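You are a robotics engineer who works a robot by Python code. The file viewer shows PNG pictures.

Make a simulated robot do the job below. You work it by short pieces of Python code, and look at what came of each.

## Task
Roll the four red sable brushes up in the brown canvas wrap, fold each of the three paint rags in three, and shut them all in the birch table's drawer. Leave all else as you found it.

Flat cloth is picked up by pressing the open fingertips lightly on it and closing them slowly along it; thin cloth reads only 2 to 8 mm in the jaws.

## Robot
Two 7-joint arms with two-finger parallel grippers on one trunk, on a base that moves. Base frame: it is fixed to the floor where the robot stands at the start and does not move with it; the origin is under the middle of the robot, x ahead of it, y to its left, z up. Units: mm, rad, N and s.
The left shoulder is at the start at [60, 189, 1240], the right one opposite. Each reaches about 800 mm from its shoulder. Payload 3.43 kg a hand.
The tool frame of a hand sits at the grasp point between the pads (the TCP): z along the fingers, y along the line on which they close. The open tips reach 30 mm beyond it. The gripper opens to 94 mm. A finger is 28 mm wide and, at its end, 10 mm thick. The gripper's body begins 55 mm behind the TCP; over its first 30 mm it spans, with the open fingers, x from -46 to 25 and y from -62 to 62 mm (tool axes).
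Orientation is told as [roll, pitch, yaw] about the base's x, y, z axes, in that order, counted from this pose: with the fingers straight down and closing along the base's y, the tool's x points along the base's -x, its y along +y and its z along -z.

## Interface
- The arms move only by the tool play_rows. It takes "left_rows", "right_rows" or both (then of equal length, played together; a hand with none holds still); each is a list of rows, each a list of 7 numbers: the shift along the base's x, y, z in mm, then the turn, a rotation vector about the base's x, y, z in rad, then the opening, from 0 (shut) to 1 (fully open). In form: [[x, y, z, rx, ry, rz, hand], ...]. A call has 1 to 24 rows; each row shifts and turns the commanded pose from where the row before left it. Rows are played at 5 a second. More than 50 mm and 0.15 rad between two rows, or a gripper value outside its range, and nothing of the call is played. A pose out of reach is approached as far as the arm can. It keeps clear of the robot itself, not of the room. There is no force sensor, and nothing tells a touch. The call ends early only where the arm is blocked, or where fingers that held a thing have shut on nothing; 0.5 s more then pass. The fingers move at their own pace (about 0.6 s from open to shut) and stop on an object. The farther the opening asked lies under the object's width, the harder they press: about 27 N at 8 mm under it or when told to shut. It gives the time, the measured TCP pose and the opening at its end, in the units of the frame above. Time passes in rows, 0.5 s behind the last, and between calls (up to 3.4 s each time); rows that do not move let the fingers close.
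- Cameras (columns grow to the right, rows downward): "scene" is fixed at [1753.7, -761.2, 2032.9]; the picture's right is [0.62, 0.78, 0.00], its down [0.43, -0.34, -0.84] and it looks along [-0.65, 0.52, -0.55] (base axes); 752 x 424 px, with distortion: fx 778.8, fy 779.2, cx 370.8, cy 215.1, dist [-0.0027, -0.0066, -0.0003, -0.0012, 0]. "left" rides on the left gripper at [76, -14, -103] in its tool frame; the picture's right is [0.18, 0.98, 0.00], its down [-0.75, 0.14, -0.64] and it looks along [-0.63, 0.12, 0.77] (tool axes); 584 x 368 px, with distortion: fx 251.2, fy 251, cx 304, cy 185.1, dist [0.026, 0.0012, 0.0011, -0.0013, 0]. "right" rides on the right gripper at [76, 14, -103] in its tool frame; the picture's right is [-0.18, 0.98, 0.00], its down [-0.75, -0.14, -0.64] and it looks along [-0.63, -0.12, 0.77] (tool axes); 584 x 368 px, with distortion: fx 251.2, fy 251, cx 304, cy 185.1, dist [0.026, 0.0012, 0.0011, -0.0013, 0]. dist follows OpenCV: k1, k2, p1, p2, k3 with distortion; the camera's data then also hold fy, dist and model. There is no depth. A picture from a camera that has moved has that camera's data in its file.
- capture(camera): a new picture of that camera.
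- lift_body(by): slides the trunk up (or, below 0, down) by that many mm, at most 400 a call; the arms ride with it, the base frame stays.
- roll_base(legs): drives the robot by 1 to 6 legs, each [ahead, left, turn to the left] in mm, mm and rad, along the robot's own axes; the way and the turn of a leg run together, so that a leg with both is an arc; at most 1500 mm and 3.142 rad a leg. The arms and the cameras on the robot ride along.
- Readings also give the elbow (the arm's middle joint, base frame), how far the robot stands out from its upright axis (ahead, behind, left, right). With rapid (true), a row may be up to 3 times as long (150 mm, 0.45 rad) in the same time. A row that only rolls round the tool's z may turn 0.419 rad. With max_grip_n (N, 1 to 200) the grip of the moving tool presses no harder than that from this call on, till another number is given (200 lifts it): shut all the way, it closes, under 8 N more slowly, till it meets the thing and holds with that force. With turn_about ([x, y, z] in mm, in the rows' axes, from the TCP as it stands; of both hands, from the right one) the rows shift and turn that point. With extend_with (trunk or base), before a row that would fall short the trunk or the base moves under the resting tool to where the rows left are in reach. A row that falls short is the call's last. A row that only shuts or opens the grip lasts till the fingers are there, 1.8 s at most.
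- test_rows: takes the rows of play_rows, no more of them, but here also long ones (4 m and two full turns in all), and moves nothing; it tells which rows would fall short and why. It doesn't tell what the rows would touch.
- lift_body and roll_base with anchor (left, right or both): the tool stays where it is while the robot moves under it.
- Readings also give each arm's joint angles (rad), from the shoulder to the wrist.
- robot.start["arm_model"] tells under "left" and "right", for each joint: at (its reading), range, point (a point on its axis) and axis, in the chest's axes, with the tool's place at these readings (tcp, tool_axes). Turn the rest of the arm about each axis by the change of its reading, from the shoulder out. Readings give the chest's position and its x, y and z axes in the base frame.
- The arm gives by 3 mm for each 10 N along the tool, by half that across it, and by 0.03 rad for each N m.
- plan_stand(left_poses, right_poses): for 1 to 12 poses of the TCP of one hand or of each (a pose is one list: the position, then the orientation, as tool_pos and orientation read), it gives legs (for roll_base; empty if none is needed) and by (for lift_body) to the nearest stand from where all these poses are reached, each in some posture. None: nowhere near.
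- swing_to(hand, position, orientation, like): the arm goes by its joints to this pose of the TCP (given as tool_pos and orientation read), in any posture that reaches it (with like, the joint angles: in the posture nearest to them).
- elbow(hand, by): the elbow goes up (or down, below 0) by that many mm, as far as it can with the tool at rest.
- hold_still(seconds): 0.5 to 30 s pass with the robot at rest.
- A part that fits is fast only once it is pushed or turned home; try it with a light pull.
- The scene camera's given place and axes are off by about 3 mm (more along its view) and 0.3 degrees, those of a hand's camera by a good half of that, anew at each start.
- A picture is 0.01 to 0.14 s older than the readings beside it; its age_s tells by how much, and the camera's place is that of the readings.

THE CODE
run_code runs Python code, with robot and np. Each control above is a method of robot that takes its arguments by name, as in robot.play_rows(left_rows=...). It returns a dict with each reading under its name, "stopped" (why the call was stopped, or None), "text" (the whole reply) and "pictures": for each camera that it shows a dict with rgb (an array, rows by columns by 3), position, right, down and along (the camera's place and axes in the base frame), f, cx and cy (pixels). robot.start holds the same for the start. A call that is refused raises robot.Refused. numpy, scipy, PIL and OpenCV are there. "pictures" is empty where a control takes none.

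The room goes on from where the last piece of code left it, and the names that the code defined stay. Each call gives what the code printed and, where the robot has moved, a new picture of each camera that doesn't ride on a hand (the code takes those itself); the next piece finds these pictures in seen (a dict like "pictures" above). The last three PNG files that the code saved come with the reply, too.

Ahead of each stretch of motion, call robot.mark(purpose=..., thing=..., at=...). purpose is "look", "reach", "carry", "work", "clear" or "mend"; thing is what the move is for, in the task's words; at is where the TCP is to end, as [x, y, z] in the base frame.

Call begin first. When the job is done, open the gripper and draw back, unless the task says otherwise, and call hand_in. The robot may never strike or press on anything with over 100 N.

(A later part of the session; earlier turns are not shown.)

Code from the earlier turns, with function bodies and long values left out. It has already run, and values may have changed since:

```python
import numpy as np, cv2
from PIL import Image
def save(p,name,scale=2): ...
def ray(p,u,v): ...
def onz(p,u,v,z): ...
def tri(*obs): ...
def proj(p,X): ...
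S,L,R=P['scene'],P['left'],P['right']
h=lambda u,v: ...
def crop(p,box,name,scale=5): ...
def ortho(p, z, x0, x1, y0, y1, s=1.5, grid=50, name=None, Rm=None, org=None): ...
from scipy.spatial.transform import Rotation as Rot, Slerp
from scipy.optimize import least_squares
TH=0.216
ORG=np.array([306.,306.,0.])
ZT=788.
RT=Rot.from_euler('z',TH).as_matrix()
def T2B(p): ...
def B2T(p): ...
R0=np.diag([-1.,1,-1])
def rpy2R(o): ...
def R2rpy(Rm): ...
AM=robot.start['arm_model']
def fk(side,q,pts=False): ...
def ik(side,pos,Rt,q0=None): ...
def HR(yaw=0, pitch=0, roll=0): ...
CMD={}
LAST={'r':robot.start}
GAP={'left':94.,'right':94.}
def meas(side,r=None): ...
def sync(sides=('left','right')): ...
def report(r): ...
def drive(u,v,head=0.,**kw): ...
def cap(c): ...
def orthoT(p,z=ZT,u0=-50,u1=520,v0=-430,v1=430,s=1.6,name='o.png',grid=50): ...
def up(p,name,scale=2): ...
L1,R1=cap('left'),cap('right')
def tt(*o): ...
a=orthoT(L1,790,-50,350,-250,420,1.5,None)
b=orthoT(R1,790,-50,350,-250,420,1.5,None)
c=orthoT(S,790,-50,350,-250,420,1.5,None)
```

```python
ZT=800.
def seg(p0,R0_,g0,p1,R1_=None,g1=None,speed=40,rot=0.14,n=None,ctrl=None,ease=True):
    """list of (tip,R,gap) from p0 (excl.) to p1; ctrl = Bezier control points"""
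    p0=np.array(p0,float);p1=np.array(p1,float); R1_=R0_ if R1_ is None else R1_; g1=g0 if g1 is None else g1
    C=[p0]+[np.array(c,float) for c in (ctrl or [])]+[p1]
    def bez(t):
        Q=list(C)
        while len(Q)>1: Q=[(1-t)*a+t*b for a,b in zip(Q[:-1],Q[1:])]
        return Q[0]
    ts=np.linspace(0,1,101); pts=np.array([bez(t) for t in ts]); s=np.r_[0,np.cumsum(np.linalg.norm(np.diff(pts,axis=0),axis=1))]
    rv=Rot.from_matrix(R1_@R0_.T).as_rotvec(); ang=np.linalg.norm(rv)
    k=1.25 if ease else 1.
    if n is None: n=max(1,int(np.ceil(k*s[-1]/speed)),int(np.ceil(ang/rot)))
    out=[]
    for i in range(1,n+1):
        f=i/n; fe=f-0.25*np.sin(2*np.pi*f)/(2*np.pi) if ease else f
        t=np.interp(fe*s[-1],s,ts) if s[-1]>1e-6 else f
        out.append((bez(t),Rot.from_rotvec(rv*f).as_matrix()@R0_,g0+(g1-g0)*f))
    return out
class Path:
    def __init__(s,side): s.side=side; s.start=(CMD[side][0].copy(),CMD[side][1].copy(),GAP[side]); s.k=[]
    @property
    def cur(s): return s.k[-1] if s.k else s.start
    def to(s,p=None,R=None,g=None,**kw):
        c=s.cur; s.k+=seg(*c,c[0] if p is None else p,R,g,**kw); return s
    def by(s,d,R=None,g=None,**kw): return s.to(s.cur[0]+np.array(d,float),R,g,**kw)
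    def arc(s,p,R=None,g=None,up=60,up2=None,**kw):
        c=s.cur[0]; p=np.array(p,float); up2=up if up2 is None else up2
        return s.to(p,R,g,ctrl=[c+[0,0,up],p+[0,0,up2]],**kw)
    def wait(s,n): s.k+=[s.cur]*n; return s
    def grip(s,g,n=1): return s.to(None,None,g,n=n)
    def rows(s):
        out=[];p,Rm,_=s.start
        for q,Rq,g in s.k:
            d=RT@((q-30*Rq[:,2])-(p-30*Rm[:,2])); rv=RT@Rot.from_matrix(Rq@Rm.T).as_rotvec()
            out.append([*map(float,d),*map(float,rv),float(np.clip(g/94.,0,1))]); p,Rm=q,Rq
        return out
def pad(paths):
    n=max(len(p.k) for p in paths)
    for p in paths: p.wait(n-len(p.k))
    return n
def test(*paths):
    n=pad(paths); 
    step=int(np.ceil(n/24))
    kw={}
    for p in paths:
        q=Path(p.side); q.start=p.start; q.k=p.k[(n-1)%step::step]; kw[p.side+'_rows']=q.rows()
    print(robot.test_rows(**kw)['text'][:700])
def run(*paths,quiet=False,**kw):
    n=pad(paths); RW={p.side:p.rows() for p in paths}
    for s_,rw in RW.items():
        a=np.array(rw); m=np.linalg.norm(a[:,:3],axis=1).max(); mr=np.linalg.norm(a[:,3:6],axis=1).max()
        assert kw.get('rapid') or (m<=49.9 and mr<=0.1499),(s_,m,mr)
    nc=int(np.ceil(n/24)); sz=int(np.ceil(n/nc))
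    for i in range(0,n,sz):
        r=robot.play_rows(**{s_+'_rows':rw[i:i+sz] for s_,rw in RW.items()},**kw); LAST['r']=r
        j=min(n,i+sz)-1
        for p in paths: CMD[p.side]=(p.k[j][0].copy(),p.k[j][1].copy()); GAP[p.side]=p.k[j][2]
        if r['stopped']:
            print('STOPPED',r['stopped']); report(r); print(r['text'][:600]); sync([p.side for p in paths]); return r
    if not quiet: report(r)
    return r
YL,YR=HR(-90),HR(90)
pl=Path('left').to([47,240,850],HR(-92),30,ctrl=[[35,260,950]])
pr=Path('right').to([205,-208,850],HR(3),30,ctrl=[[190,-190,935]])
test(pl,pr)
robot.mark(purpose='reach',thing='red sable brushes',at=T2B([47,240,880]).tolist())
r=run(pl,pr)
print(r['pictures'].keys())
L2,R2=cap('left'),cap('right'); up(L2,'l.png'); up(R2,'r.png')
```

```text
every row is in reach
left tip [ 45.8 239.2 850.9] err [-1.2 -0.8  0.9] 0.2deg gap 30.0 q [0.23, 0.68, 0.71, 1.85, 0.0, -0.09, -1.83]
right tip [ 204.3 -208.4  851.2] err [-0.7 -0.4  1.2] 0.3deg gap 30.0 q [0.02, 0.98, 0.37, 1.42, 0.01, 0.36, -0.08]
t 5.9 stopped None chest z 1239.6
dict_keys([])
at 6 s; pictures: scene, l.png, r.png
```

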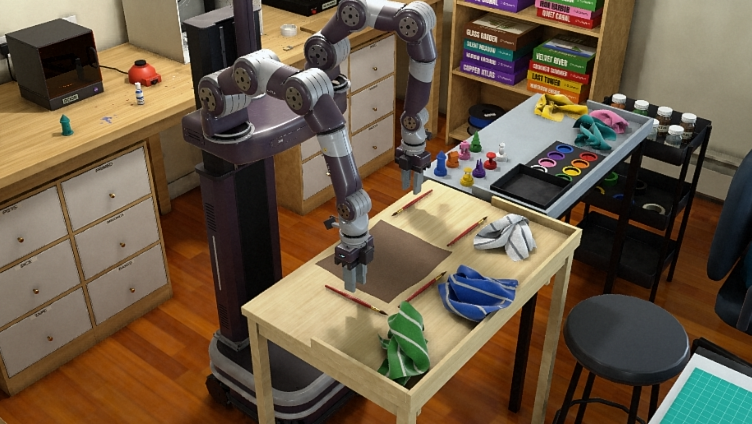

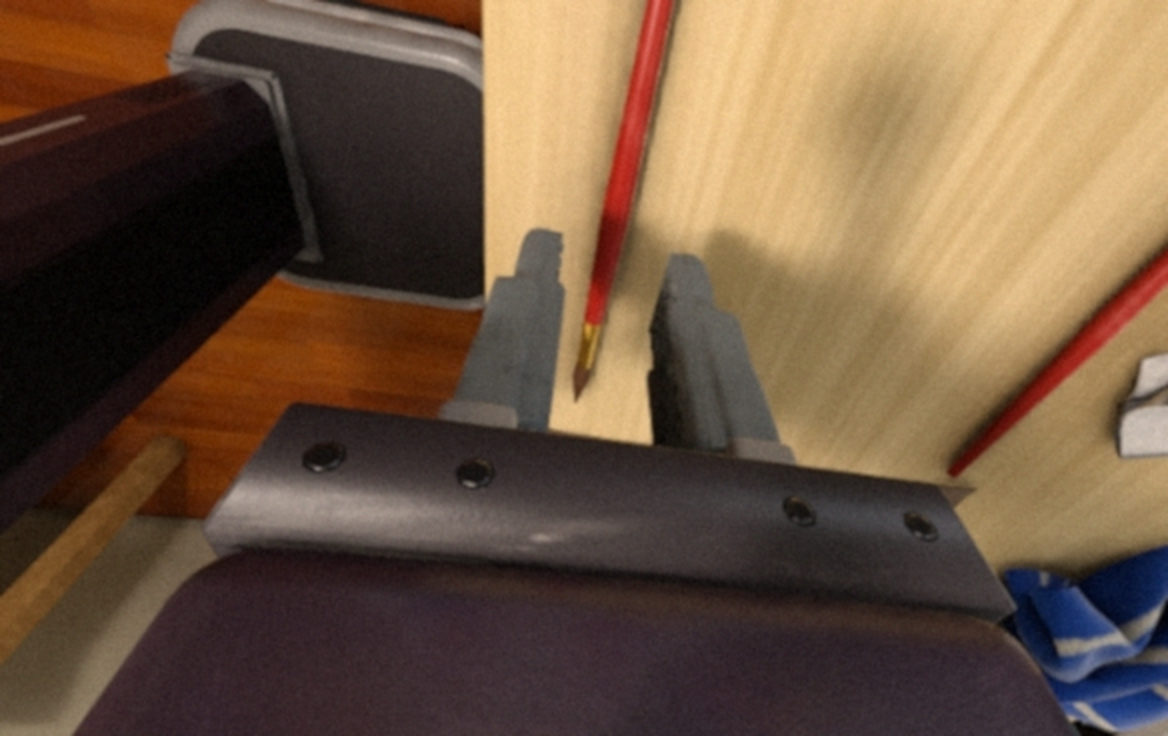

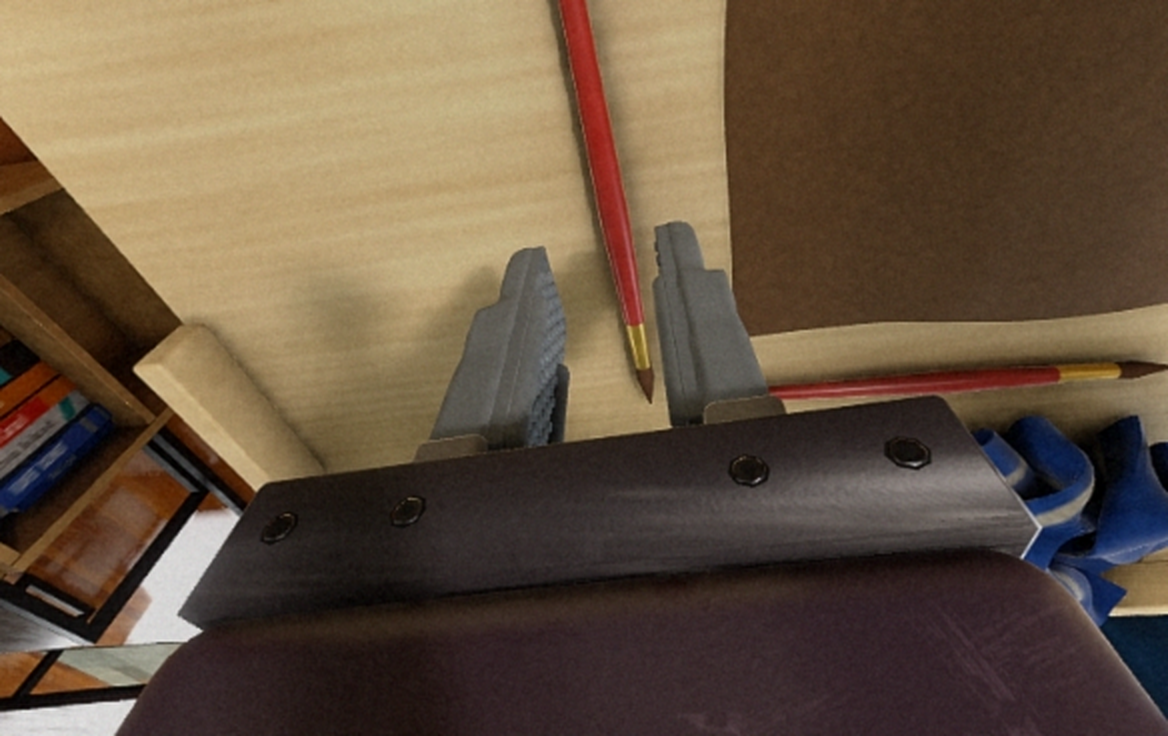

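```python
def oT(p,u,v,z=None,sc=2): 
    return B2T(onz(p,u/sc-0.5+0.5/sc,v/sc-0.5+0.5/sc,ZT if z is None else z))
print('b1 ferrule',tt((L,*h(725,169)),(L1,*h(110,80)),(L2,*h(593,323))))
print('b1 tip',tt((L,*h(632,167)),(L2,*h(576,402))))
print('b3 end',tt((L,*h(608,435)),(L1,*h(135,384)),(L2,*h(952,473))))
print('b1',oT(L2,593,323,804),oT(L2,660,0,804),oT(L2,576,402,804))
print('b3',oT(L2,952,473,804),oT(L2,1166,264,804))
print('b2',oT(R2,634,324,804),oT(R2,571,0,804),oT(R2,651,404,804),oT(R1,204,306,804))
print('b4',oT(R2,770,393,804),oT(R2,1060,373,804),oT(R2,1168,368,804))
print('wrap far',[oT(R2,*c,801) for c in [(752,336),(850,325),(950,320),(1060,316),(1166,305)]],oT(L2,976,488,801),oT(L1,132,401,801))
print('wrap right',[oT(R2,*c,801) for c in [(726,0),(724,120),(732,250)]])
print('edge',oT(L2,483,10),oT(L2,485,290))
# fingertip check: projected told tips vs picture
for side,p in (('left',L2),('right',R2)):
    t,Rt=meas(side)
    print(side,[ (proj(p,T2B(t+Rt@[14,s*15,0]))[0]*2+0.5).round() for s in (-1,1)])
```

```text
b1 ferrule (array([ 45.1, 196.4, 808.3]), [0.9, 2.1, 1.4])
b1 tip (array([ 44.1, 147.3, 806.5]), [0.4, 0.4])
b3 end (array([252.2, 127.3, 806.5]), [0.9, 1.2, 0.3])
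b1 [ 46.6 192.5 804. ] [ 50.7 306.  804. ] [ 44.6 144.7 804. ]
b3 [255.8 124.2 804. ] [260.6 253.8 804. ]
b2 [ 251.  -203.3  804. ] [ 137.5 -209.6  804. ] [ 299.6 -199.9  804. ] [ 102.9 -213.6  804. ]
b4 [ 300.1 -142.4  804. ] [305.  -12.3 804. ] [308.1  32.8 804. ]
wrap far [array([ 266.7, -151.8,  801. ]), array([ 266.5, -109.8,  801. ]), array([269.7, -67.8, 801. ]), array([274. , -22.9, 801. ]), array([274.1,  16.8, 801. ])] [280.5 110.9 801. ] [275.2 113.8 801. ]
wrap right [array([ 143.7, -165.4,  801. ]), array([ 175.6, -165.4,  801. ]), array([ 223.3, -161.6,  801. ])]
edge [  0.  295.3 800. ] [ -0.1 199.3 800. ]
left [array([563., 232.]), array([667., 251.])]
right [array([547., 255.]), array([651., 237.])]
at 6 s; pictures: none, as the robot has not moved
```

```python
_cap=cap
def cap(c):
    p=dict(_cap(c))
    if c=='right': p['position']=p['position']+2.6*p['down']
    return p
robot.mark(purpose='reach',thing='red sable brushes',at=T2B([48,240,831]).tolist())
pl=Path('left').to([48,240,812],n=2).to([48,240,801],n=2)
pr=Path('right').to([205,-206,810],n=2).to([205,-206,799],n=2)
r=run(pl,pr)
L3,R3=cap('left'),cap('right'); up(L3,'l.png'); up(R3,'r.png')
```

```text
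left tip [ 47.5 239.1 802. ] err [-0.5 -0.9  1. ] 0.3deg gap 30.0 q [0.23, 0.84, 0.73, 1.71, 0.0, -0.14, -1.83]
right tip [ 204.5 -206.3  800.8] err [-0.5 -0.3  1.8] 0.3deg gap 30.0 q [0.01, 1.13, 0.38, 1.3, 0.01, 0.33, -0.07]
t 7.0 stopped None chest z 1239.7
at 7 s; pictures: scene, l.png, r.png
```

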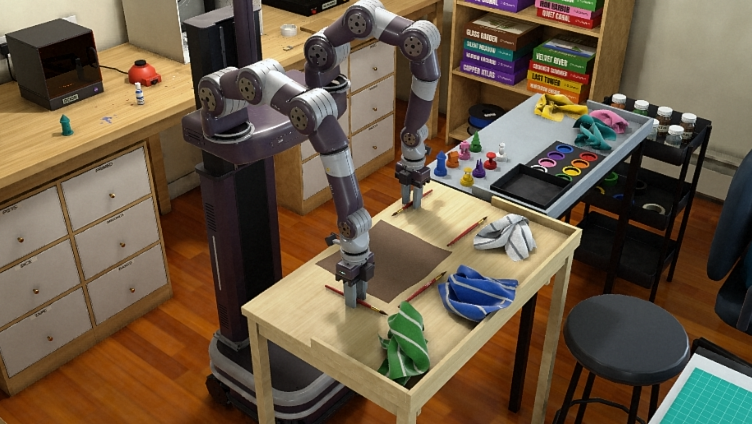

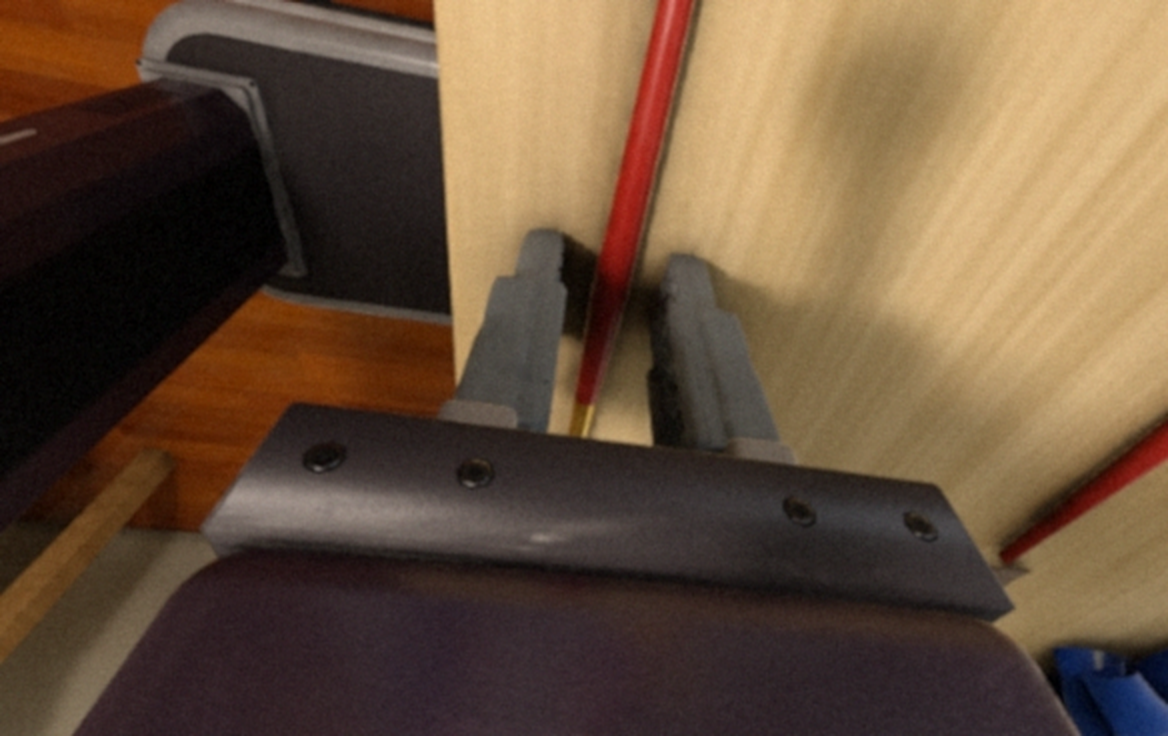

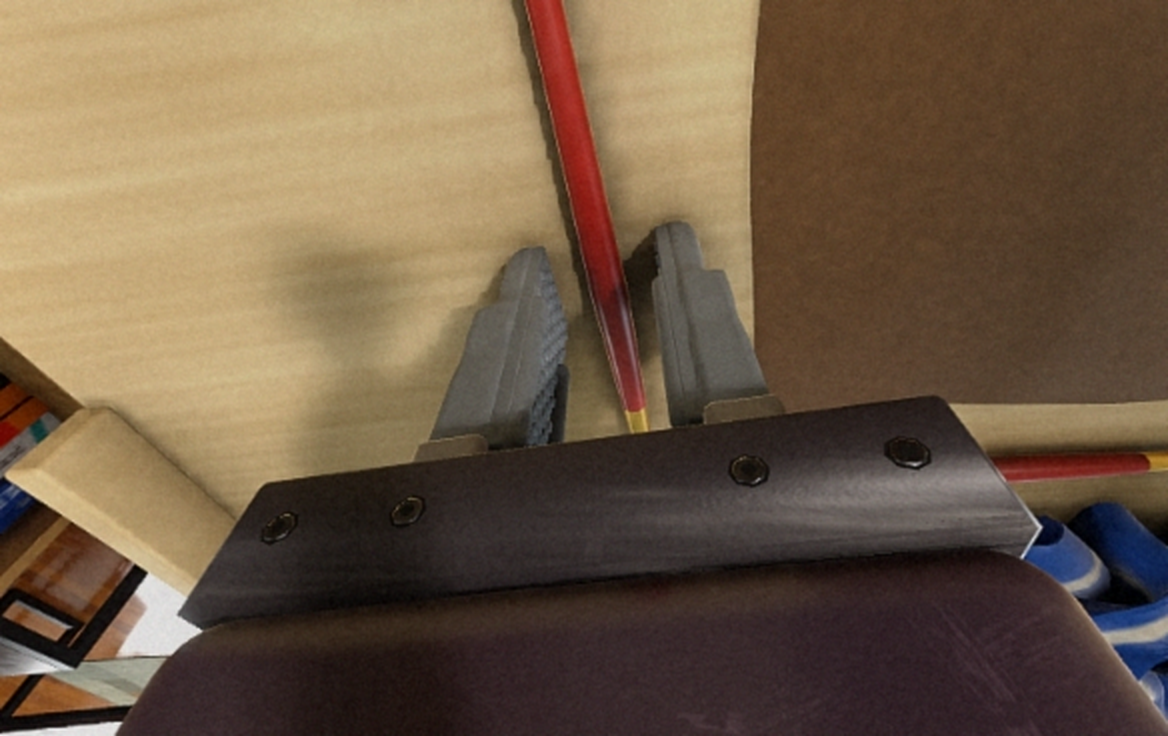

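```python
robot.mark(purpose='carry',thing='red sable brushes',at=T2B([212,-27,834]).tolist())
pl=Path('left').grip(0,1); pr=Path('right').by([0,0,1.5],g=0,n=1)
pl.wait(4); pr.wait(4)
r=run(pl,pr,max_grip_n=10)
assert r['left_finger_gap']>4 and r['right_finger_gap']>4
pl=Path('left').arc([212,-27,812],HR(-90),up=70,up2=60).to([212,-27,805],n=2)
pr=Path('right').to([205,-206,835],n=2).to([200,-195,862],HR(90))
r=run(pl,pr)
L3,R3=cap('left'),cap('right'); up(L3,'l.png'); up(R3,'r.png')
```

```text
left tip [ 47.1 238.9 802.2] err [-0.9 -1.1  1.2] 0.3deg gap 9.6 q [0.23, 0.84, 0.73, 1.71, -0.02, -0.15, -1.82]
right tip [ 204.6 -206.3  802. ] err [-0.4 -0.3  1.5] 0.3deg gap 9.8 q [0.01, 1.13, 0.37, 1.3, 0.0, 0.33, -0.07]
t 8.5 stopped None chest z 1239.6
left tip [210.9 -28.8 806. ] err [-1.1 -1.8  1. ] 0.3deg gap 9.1 q [-0.44, 1.25, 0.28, 1.08, 0.0, 0.52, -1.13]
right tip [ 199.8 -195.7  863.4] err [-0.2 -0.7  1.4] 0.4deg gap 9.1 q [-0.01, 0.93, 0.4, 1.44, 0.01, 0.38, -1.57]
t 11.6 stopped None chest z 1239.5
at 12 s; pictures: scene, l.png, r.png
```

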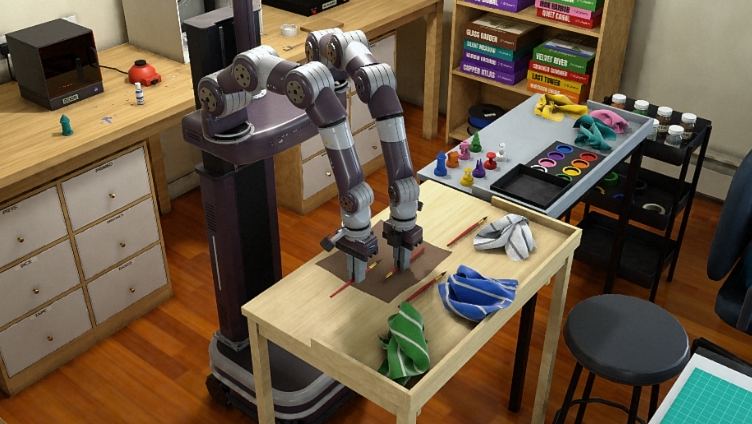

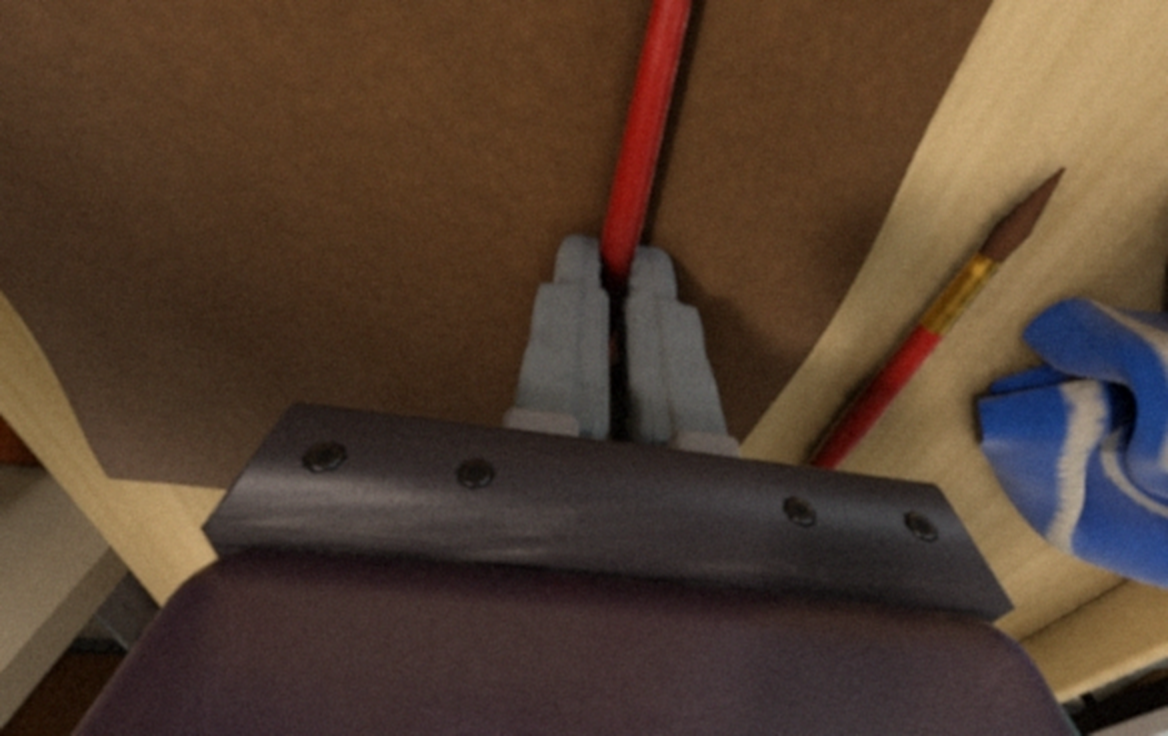

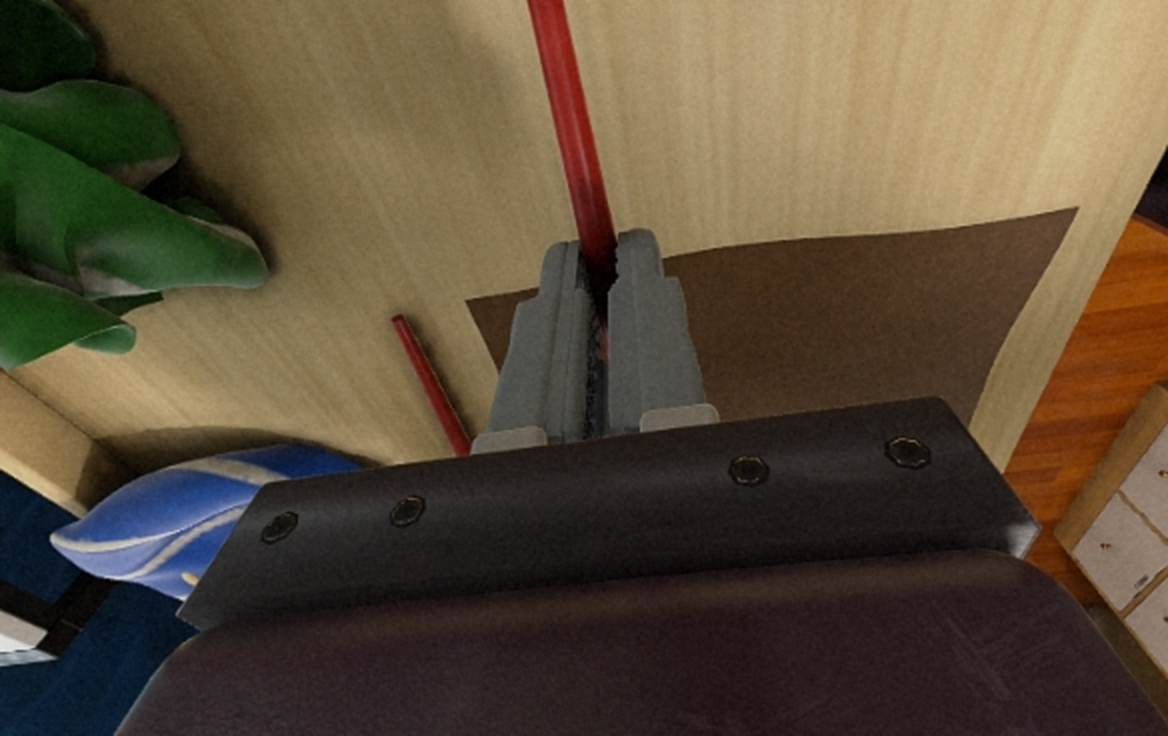

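```python
robot.mark(purpose='carry',thing='red sable brushes',at=T2B([200,-19,845]).tolist())
pl=Path('left').by([0,0,-1],g=18,n=1).wait(1).arc([256,229,835],HR(-92),28,up=70,up2=45)
pr=Path('right').wait(5).to([200,-19,822],ctrl=[[200,-30,868]]).to([200,-19,814],n=2)
r=run(pl,pr)
L3,R3=cap('left'),cap('right'); up(L3,'l.png'); up(R3,'r.png')
```

```text
left tip [255.  228.4 835.7] err [-1.  -0.6  0.7] 0.3deg gap 28.3 q [0.11, 1.16, 0.3, 1.14, 0.01, 0.53, -1.72]
right tip [199.  -19.3 815.6] err [-1.  -0.3  1.6] 0.4deg gap 9.1 q [-0.41, 1.17, 0.33, 1.19, 0.01, 0.46, -1.18]
t 15.3 stopped None chest z 1239.6
at 15 s; pictures: scene, l.png, r.png
```

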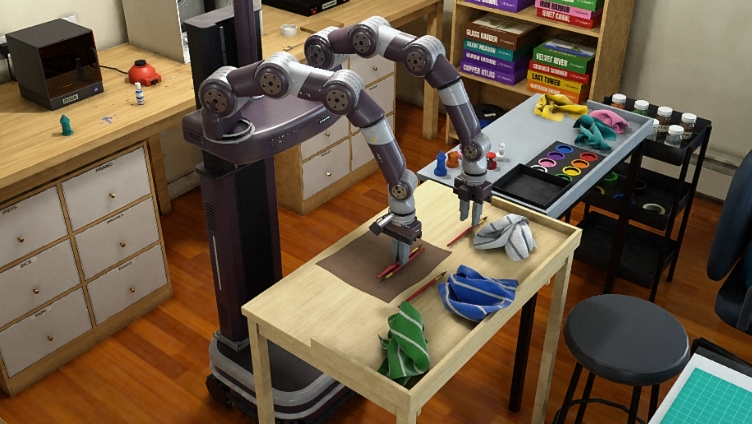

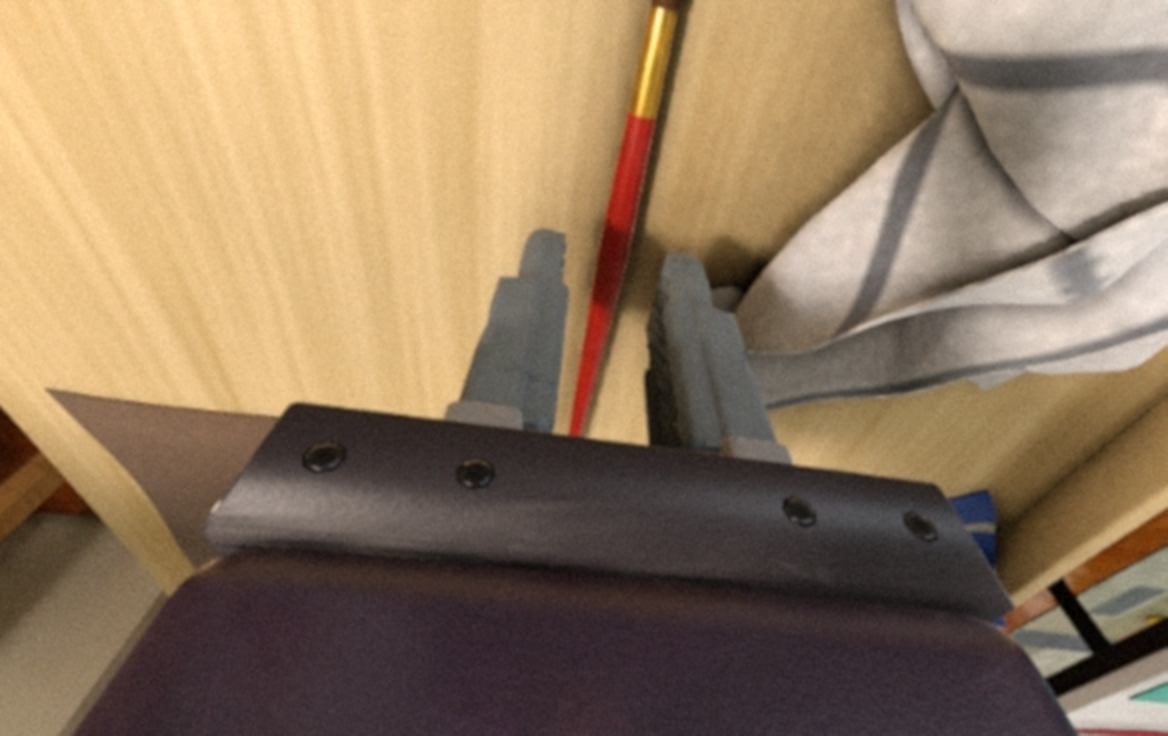

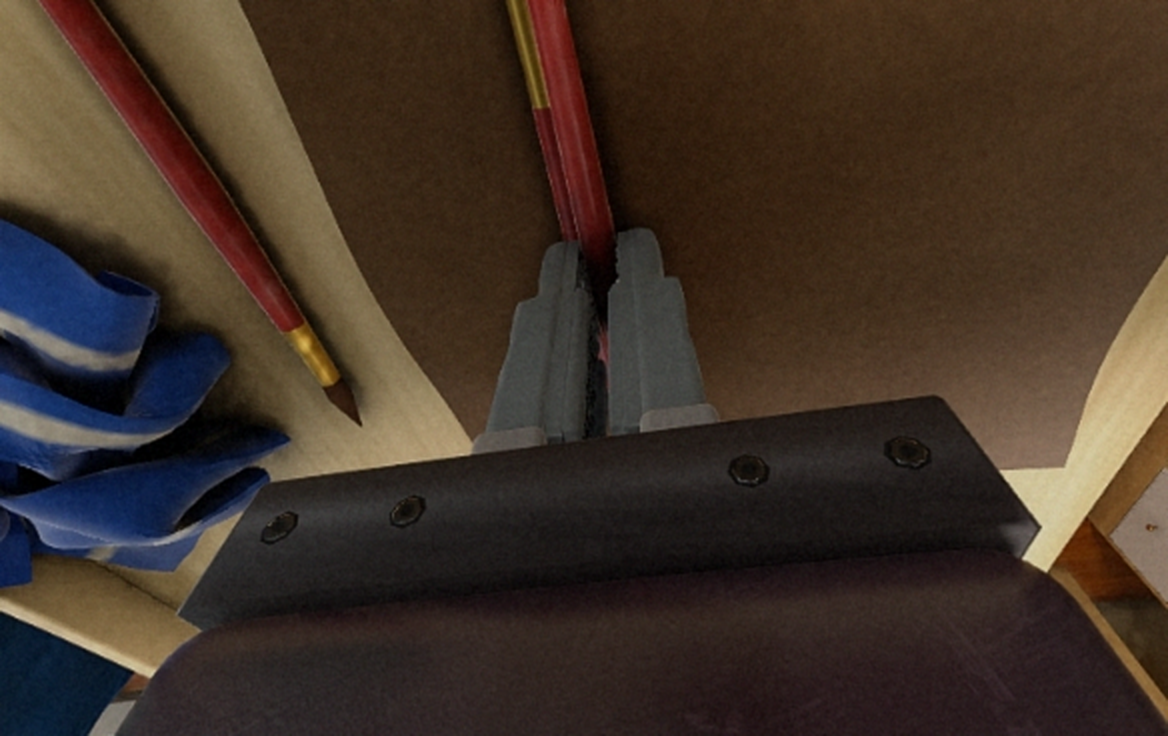

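```python
print('b1 in R',oT(R3,540,108,808),oT(R3,516,0,808))
print('b2 in R',oT(R3,546,0,819),oT(R3,598,240,819))
print('b4 in R',oT(R3,293,326,806),oT(R3,62,0,806),oT(R3,361,427,806))
print('b3 in L',oT(L3,643,117,806),oT(L3,577,435,806))
print('far edge R',[oT(R3,*c,802) for c in [(240,0),(345,245),(470,450)]])
print('near-left corner R, L',oT(R3,1064,466,802),oT(L3,47,389,802))
```

```text
b1 in R [207.2 -66.1 808. ] [206.4 -87.9 808. ]
b2 in R [198.7 -87.3 819. ] [198.8 -33.5 819. ]
b4 in R [308.  -15.9 806. ] [ 305.  -104.5  806. ] [310.3  34.2 806. ]
b3 in L [259.7 268.3 806. ] [255.6 128.4 806. ]
far edge R [array([269.6, -98.5, 802. ]), array([278.2, -38.6, 802. ]), array([275.1,  60.4, 802. ])]
near-left corner R, L [ 17.2 121.5 802. ] [ 28.5 121.2 802. ]
at 15 s; pictures: none, as the robot has not moved
```

```python
robot.mark(purpose='reach',thing='red sable brushes',at=T2B([305,-59,840]).tolist())
pr=Path('right').by([-1.5,0,-1],g=15,n=2).wait(1).arc([305,-59,822],HR(87.6),24,up=35,up2=25)
pl=Path('left').to([258.5,229,810],g=24,n=2).to([258.5,229,801.5],n=2)
test(pl,pr)
r=run(pl,pr)
L3,R3=cap('left'),cap('right'); up(L3,'l.png'); up(R3,'r.png')
```

```text
every row is in reach
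left tip [257.8 227.9 803.6] err [-0.7 -1.1  2.1] 0.3deg gap 25.2 q [0.11, 1.26, 0.29, 1.05, 0.01, 0.53, -1.72]
right tip [304.4 -60.  823.2] err [-0.6 -1.   1.2] 0.5deg gap 22.1 q [-0.26, 1.52, 0.06, 0.71, 0.01, 0.85, -1.28]
t 17.3 stopped None chest z 1239.7
at 17 s; pictures: scene, l.png, r.png
```

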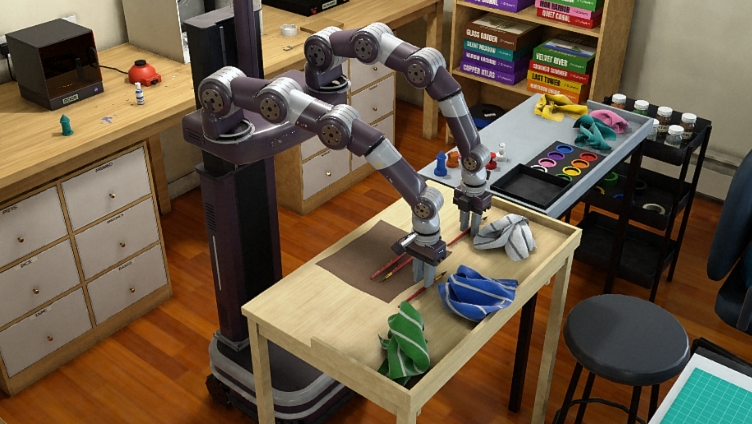

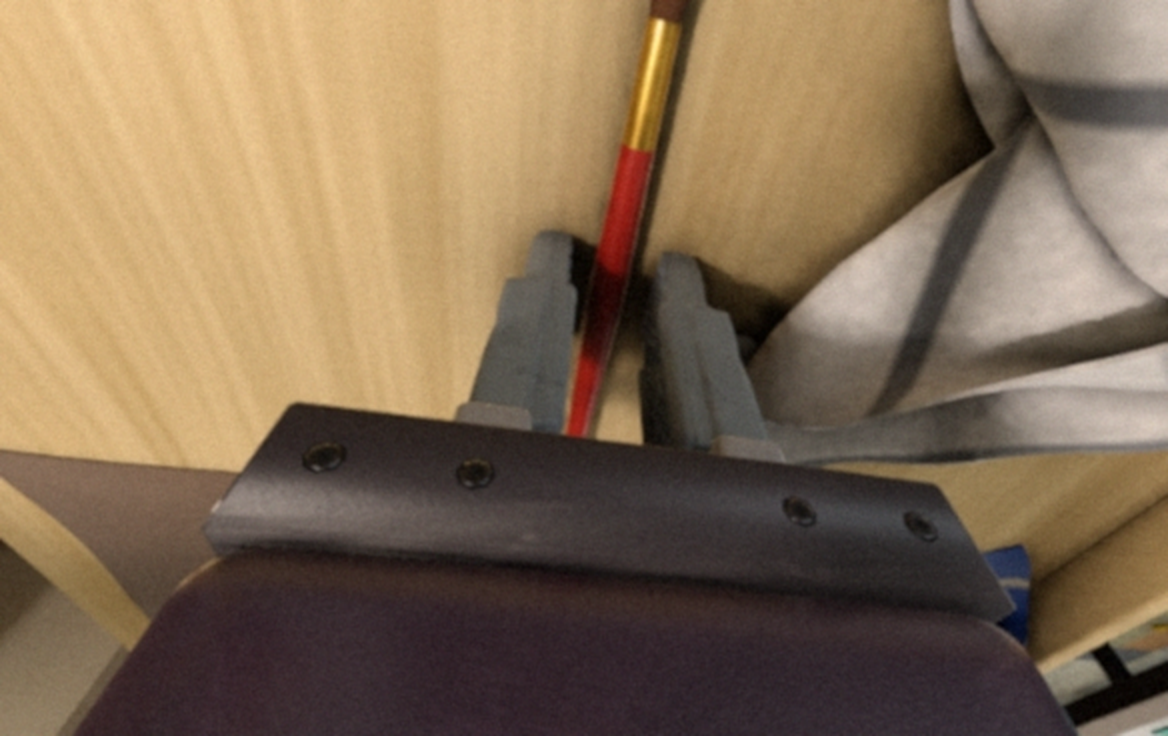

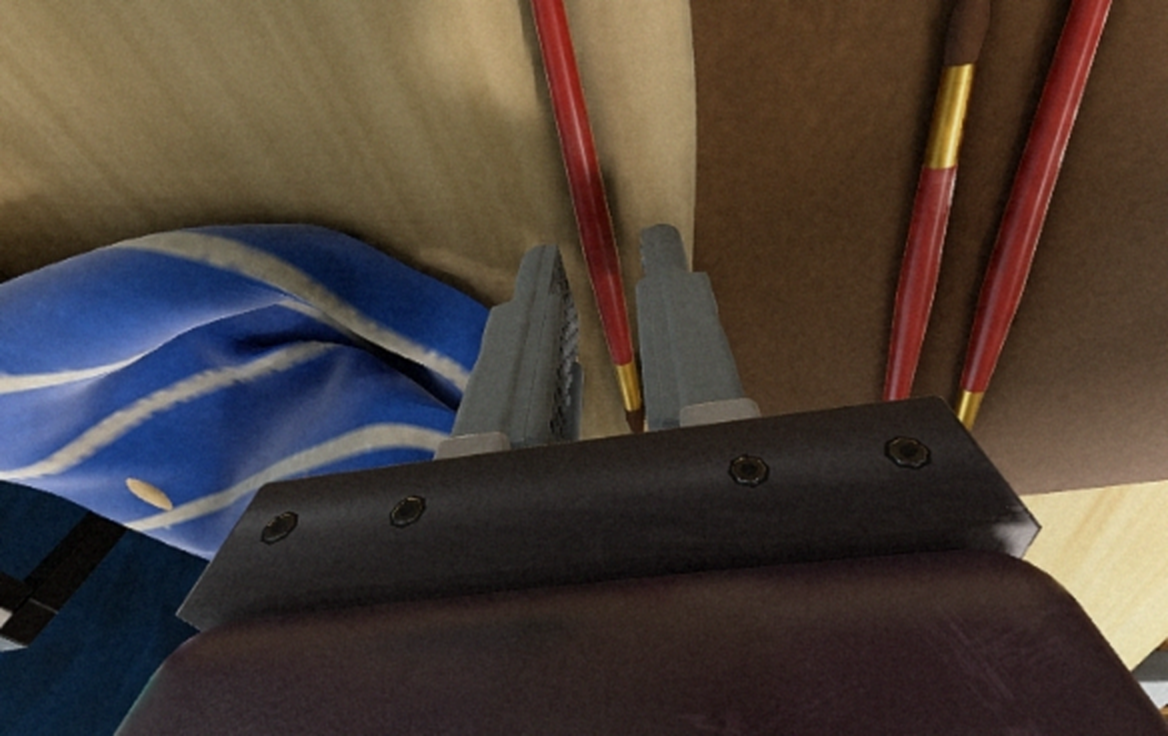

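```python
print('b1',oT(R3,940,167,808),oT(R3,897,398,808),oT(R3,970,0,808))
print('b2',oT(R3,1092,0,808),oT(R3,972,392,808))
print('b4',oT(R3,549,0,806),oT(R3,625,364,806))
```

```text
b1 [205.1 -65.1 808. ] [203.8  28.3 808. ] [ 206.4 -104.3  808. ]
b2 [179.  -97.5 808. ] [175.5  31.4 808. ]
b4 [ 303.2 -126.6  806. ] [307.7 -12.  806. ]
at 17 s; pictures: none, as the robot has not moved
```

```python
robot.mark(purpose='carry',thing='red sable brushes',at=T2B([194,-19,843]).tolist())
pr=Path('right').to([306,-59,801],n=2).grip(0).wait(3)
pl=Path('left').wait(2).by([0,0,1.5],g=0,n=1).wait(3)
r=run(pl,pr,max_grip_n=10,quiet=True); print(r['left_finger_gap'],r['right_finger_gap'])
assert r['left_finger_gap']>4 and r['right_finger_gap']>4
pr=Path('right').arc([193,-19,820],HR(90),up=40,up2=30).to([193,-19,812.5],n=2)
pl=Path('left').to([200,190,850],HR(-90),ctrl=[[258,229,850]],n=6)
r=run(pl,pr)
L3,R3=cap('left'),cap('right'); up(L3,'l.png'); up(R3,'r.png')
```

```text
9.4 9.1
left tip [199.1 189.3 851. ] err [-0.9 -0.7  1. ] 0.1deg gap 9.1 q [0.03, 0.94, 0.44, 1.4, -0.01, 0.35, -1.59]
right tip [192.3 -19.5 813.8] err [-0.7 -0.5  1.3] 0.2deg gap 9.1 q [-0.41, 1.14, 0.37, 1.2, 0.01, 0.43, -1.17]
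t 20.6 stopped None chest z 1239.6
at 21 s; pictures: scene, l.png, r.png
```

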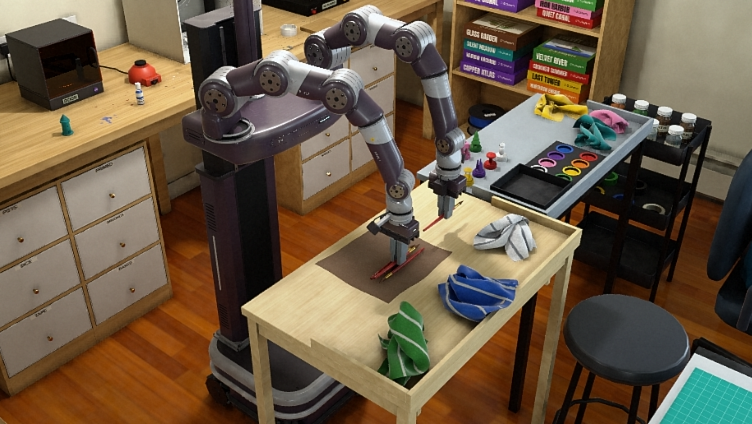

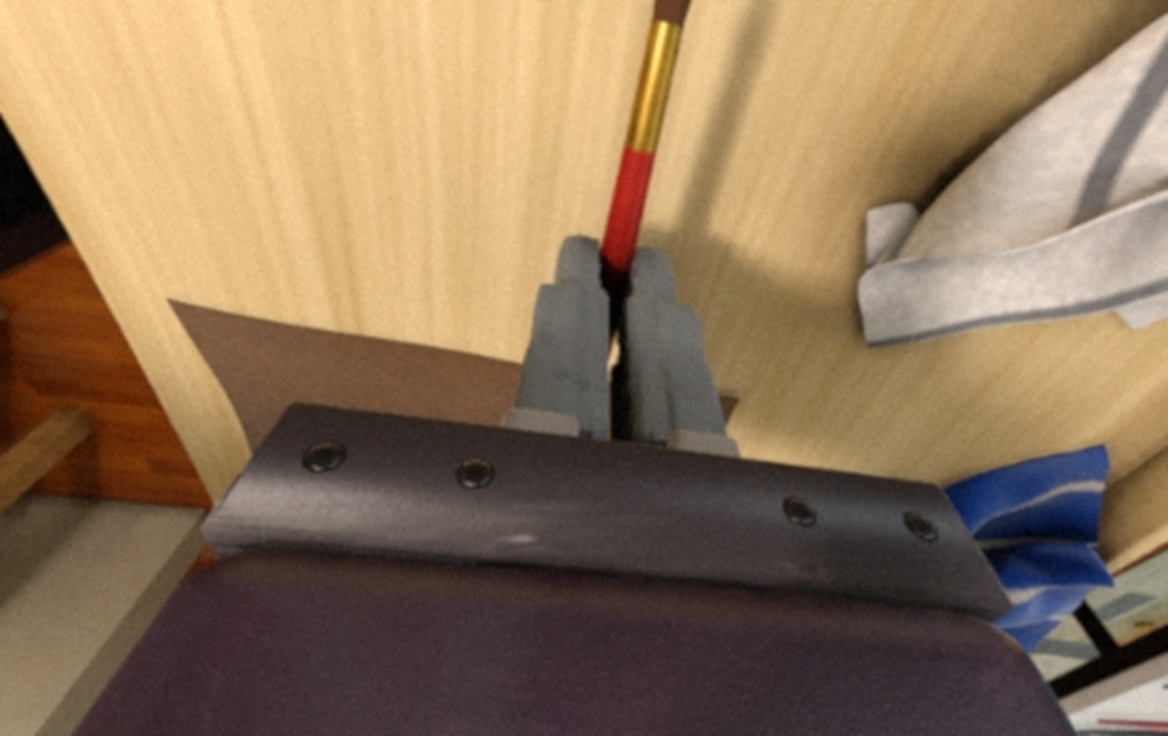

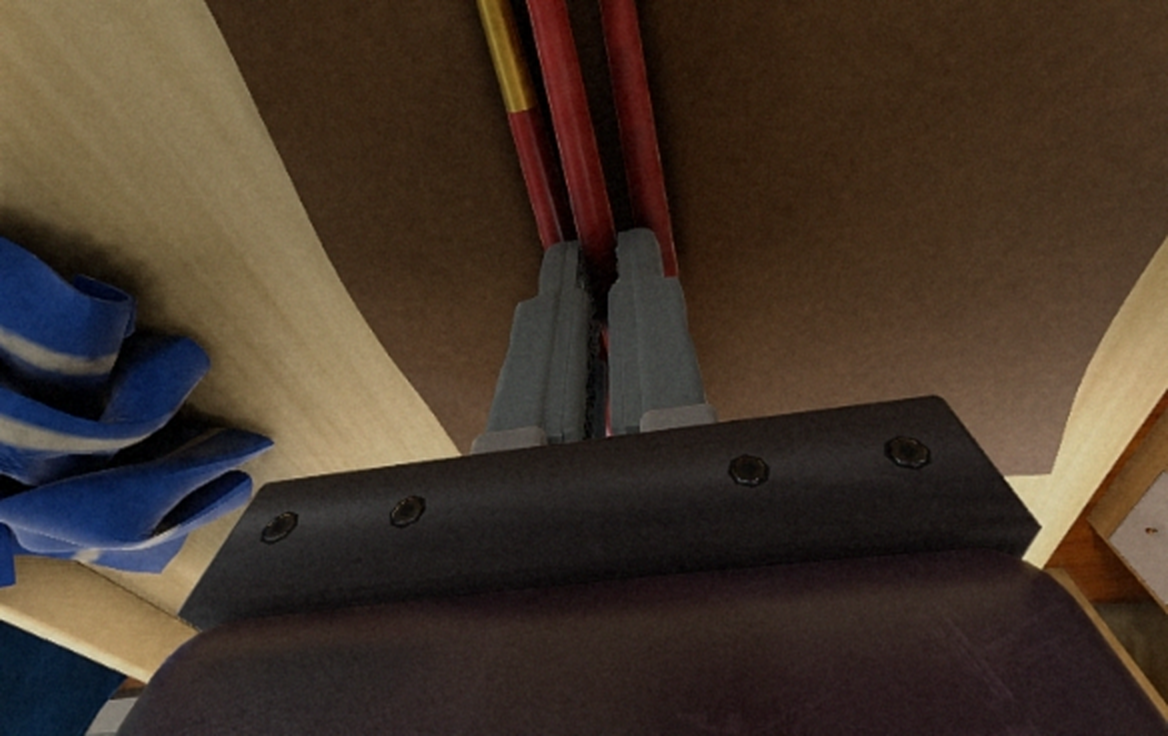

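```python
robot.mark(purpose='carry',thing='red sable brushes',at=T2B([186,-19,852]).tolist())
pr=Path('right').by([0,0,0],g=15,n=2).wait(1).to([255,-165,850],g=40,ctrl=[[193,-19,860]])
pl=Path('left').wait(5).to([187,-19,826],ctrl=[[190,-10,858]])
r=run(pl,pr)
L3,R3=cap('left'),cap('right'); up(L3,'l.png'); up(R3,'r.png')
```

```text
left tip [186.9 -19.1 826.9] err [-0.1 -0.1  0.9] 0.1deg gap 9.1 q [-0.45, 1.09, 0.38, 1.22, 0.0, 0.44, -1.12]
right tip [ 254.8 -165.4  850.5] err [-0.2 -0.4  0.5] 0.2deg gap 39.6 q [-0.08, 1.11, 0.32, 1.16, 0.0, 0.56, -1.5]
t 24.3 stopped None chest z 1239.7
at 24 s; pictures: scene, l.png, r.png
```

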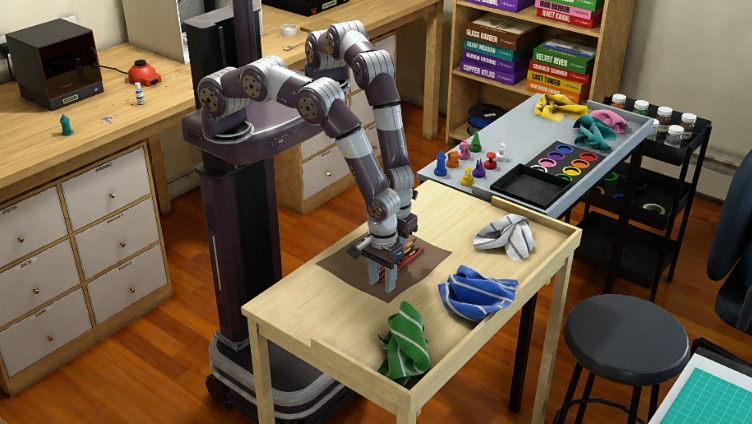

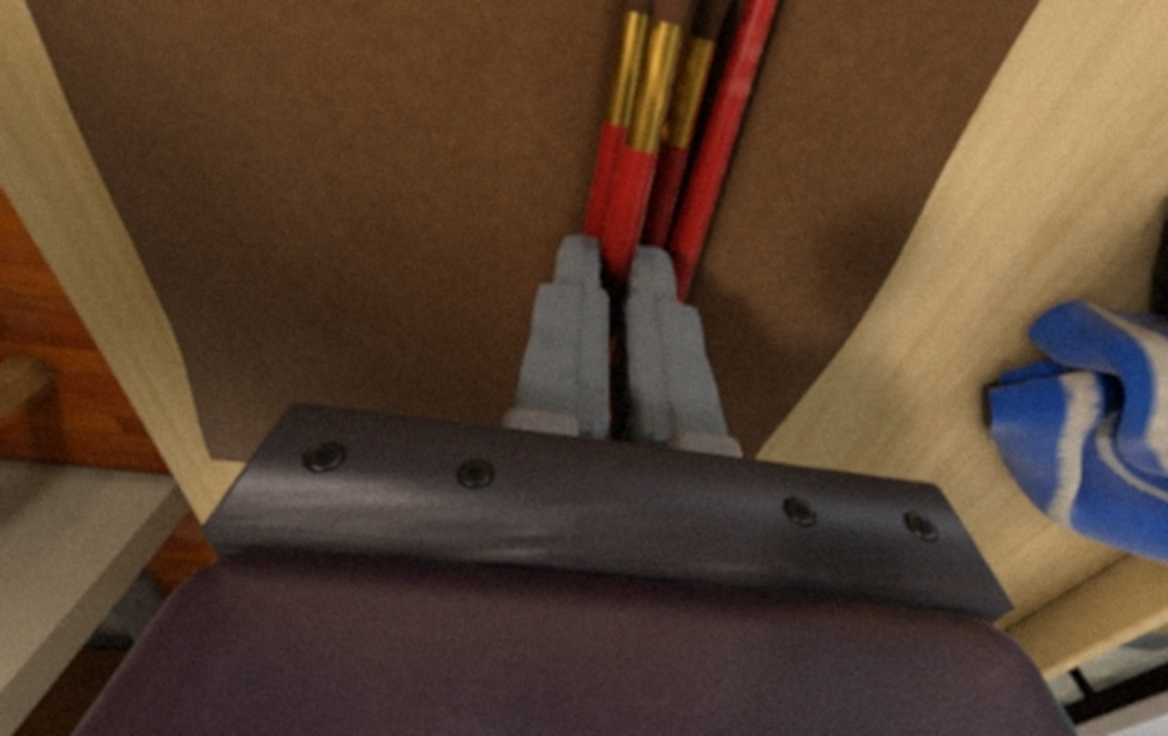

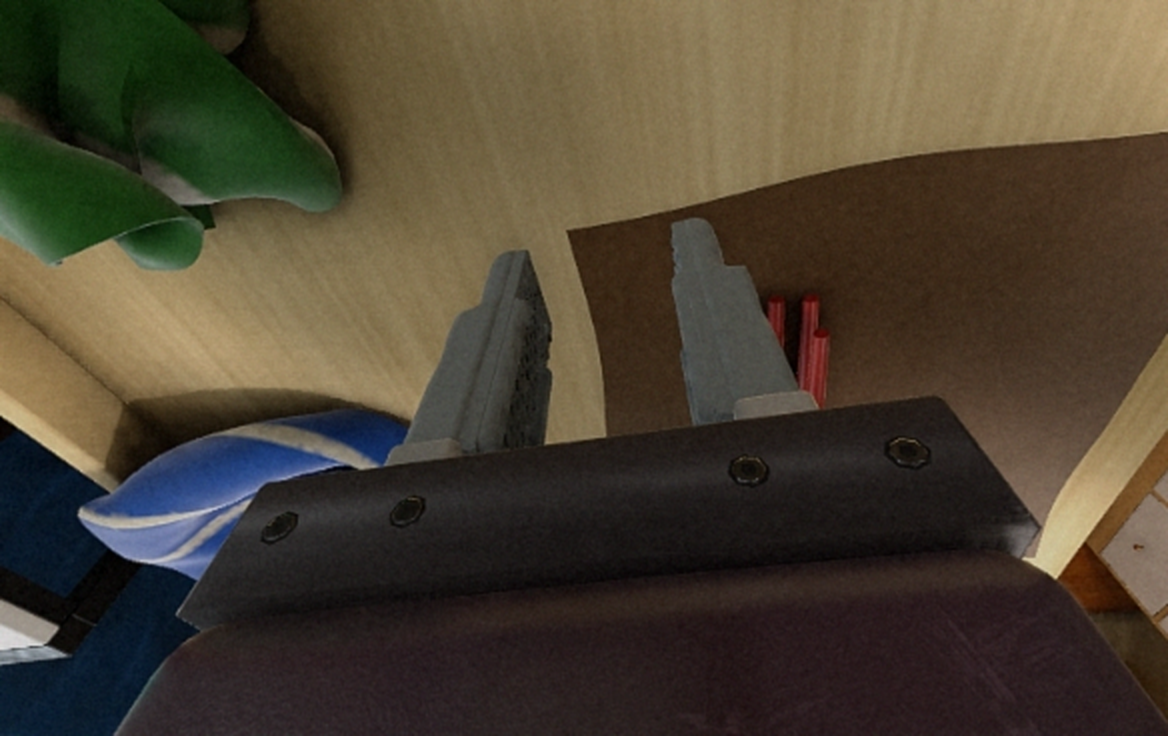

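```python
print('b2',oT(L3,613,125,808),oT(L3,637,12,808))
print('b4',oT(L3,679,146,808),oT(L3,703,40,808))
print('b1',oT(L3,762,0,808),oT(L3,685,260,808))
print('held',oT(L3,640,151,830),oT(L3,666,22,830))
print('ends R',oT(R3,777,298,806),oT(R3,810,298,806))
print('far edge R',[oT(R3,*c,802) for c in [(567,231),(590,310),(603,380),(606,435)]])
print('far edge L',[oT(L3,*c,802) for c in [(1040,0),(960,140),(880,290),(757,457)]])
```

```text
b2 [181.1  20.1 808. ] [182.1  46.  808. ]
b4 [200.6  18.1 808. ] [199.7  43.5 808. ]
b1 [211.2  53.6 808. ] [212.4 -16.  808. ]
held [187.6  20.9 830. ] [187.2  47.  830. ]
ends R [ 192.2 -118.6  806. ] [ 178.8 -116.   806. ]
far edge R [array([ 271. , -161.2,  802. ]), array([ 269.7, -124.5,  802. ]), array([271.8, -84.4, 802. ]), array([277.5, -46.2, 802. ])]
far edge L [array([280.3,  65.1, 802. ]), array([281.8,  32.7, 802. ]), array([285.8, -17.6, 802. ]), array([ 276.6, -112.3,  802. ])]
at 24 s; pictures: none, as the robot has not moved
```

```python
robot.mark(purpose='carry',thing='red sable brushes',at=T2B([189,-19,844]).tolist())
pl=Path('left').to([189,-19,813.5],n=2).to(None,g=15,n=2).wait(1)
run(pl,quiet=True)
robot.mark(purpose='reach',thing='brown canvas wrap',at=T2B([254,50,850]).tolist())
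pl=Path('left').arc([253,50,822],g=38,up=35,up2=20)
pr=Path('right').wait(1).to([244,-96,820],g=38,ctrl=[[248,-105,850]],n=3)
r=run(pl,pr)
L3,R3=cap('left'),cap('right'); up(L3,'l.png'); up(R3,'r.png')
```

```text
left tip [252.1  49.9 823. ] err [-0.9 -0.1  1. ] 0.3deg gap 38.2 q [-0.26, 1.23, 0.29, 1.03, 0.0, 0.59, -1.31]
right tip [242.9 -96.  821.1] err [-1.1 -0.   1.1] 0.1deg gap 39.6 q [-0.23, 1.19, 0.32, 1.1, 0.0, 0.53, -1.35]
t 27.0 stopped None chest z 1239.8
at 27 s; pictures: scene, l.png, r.png
```

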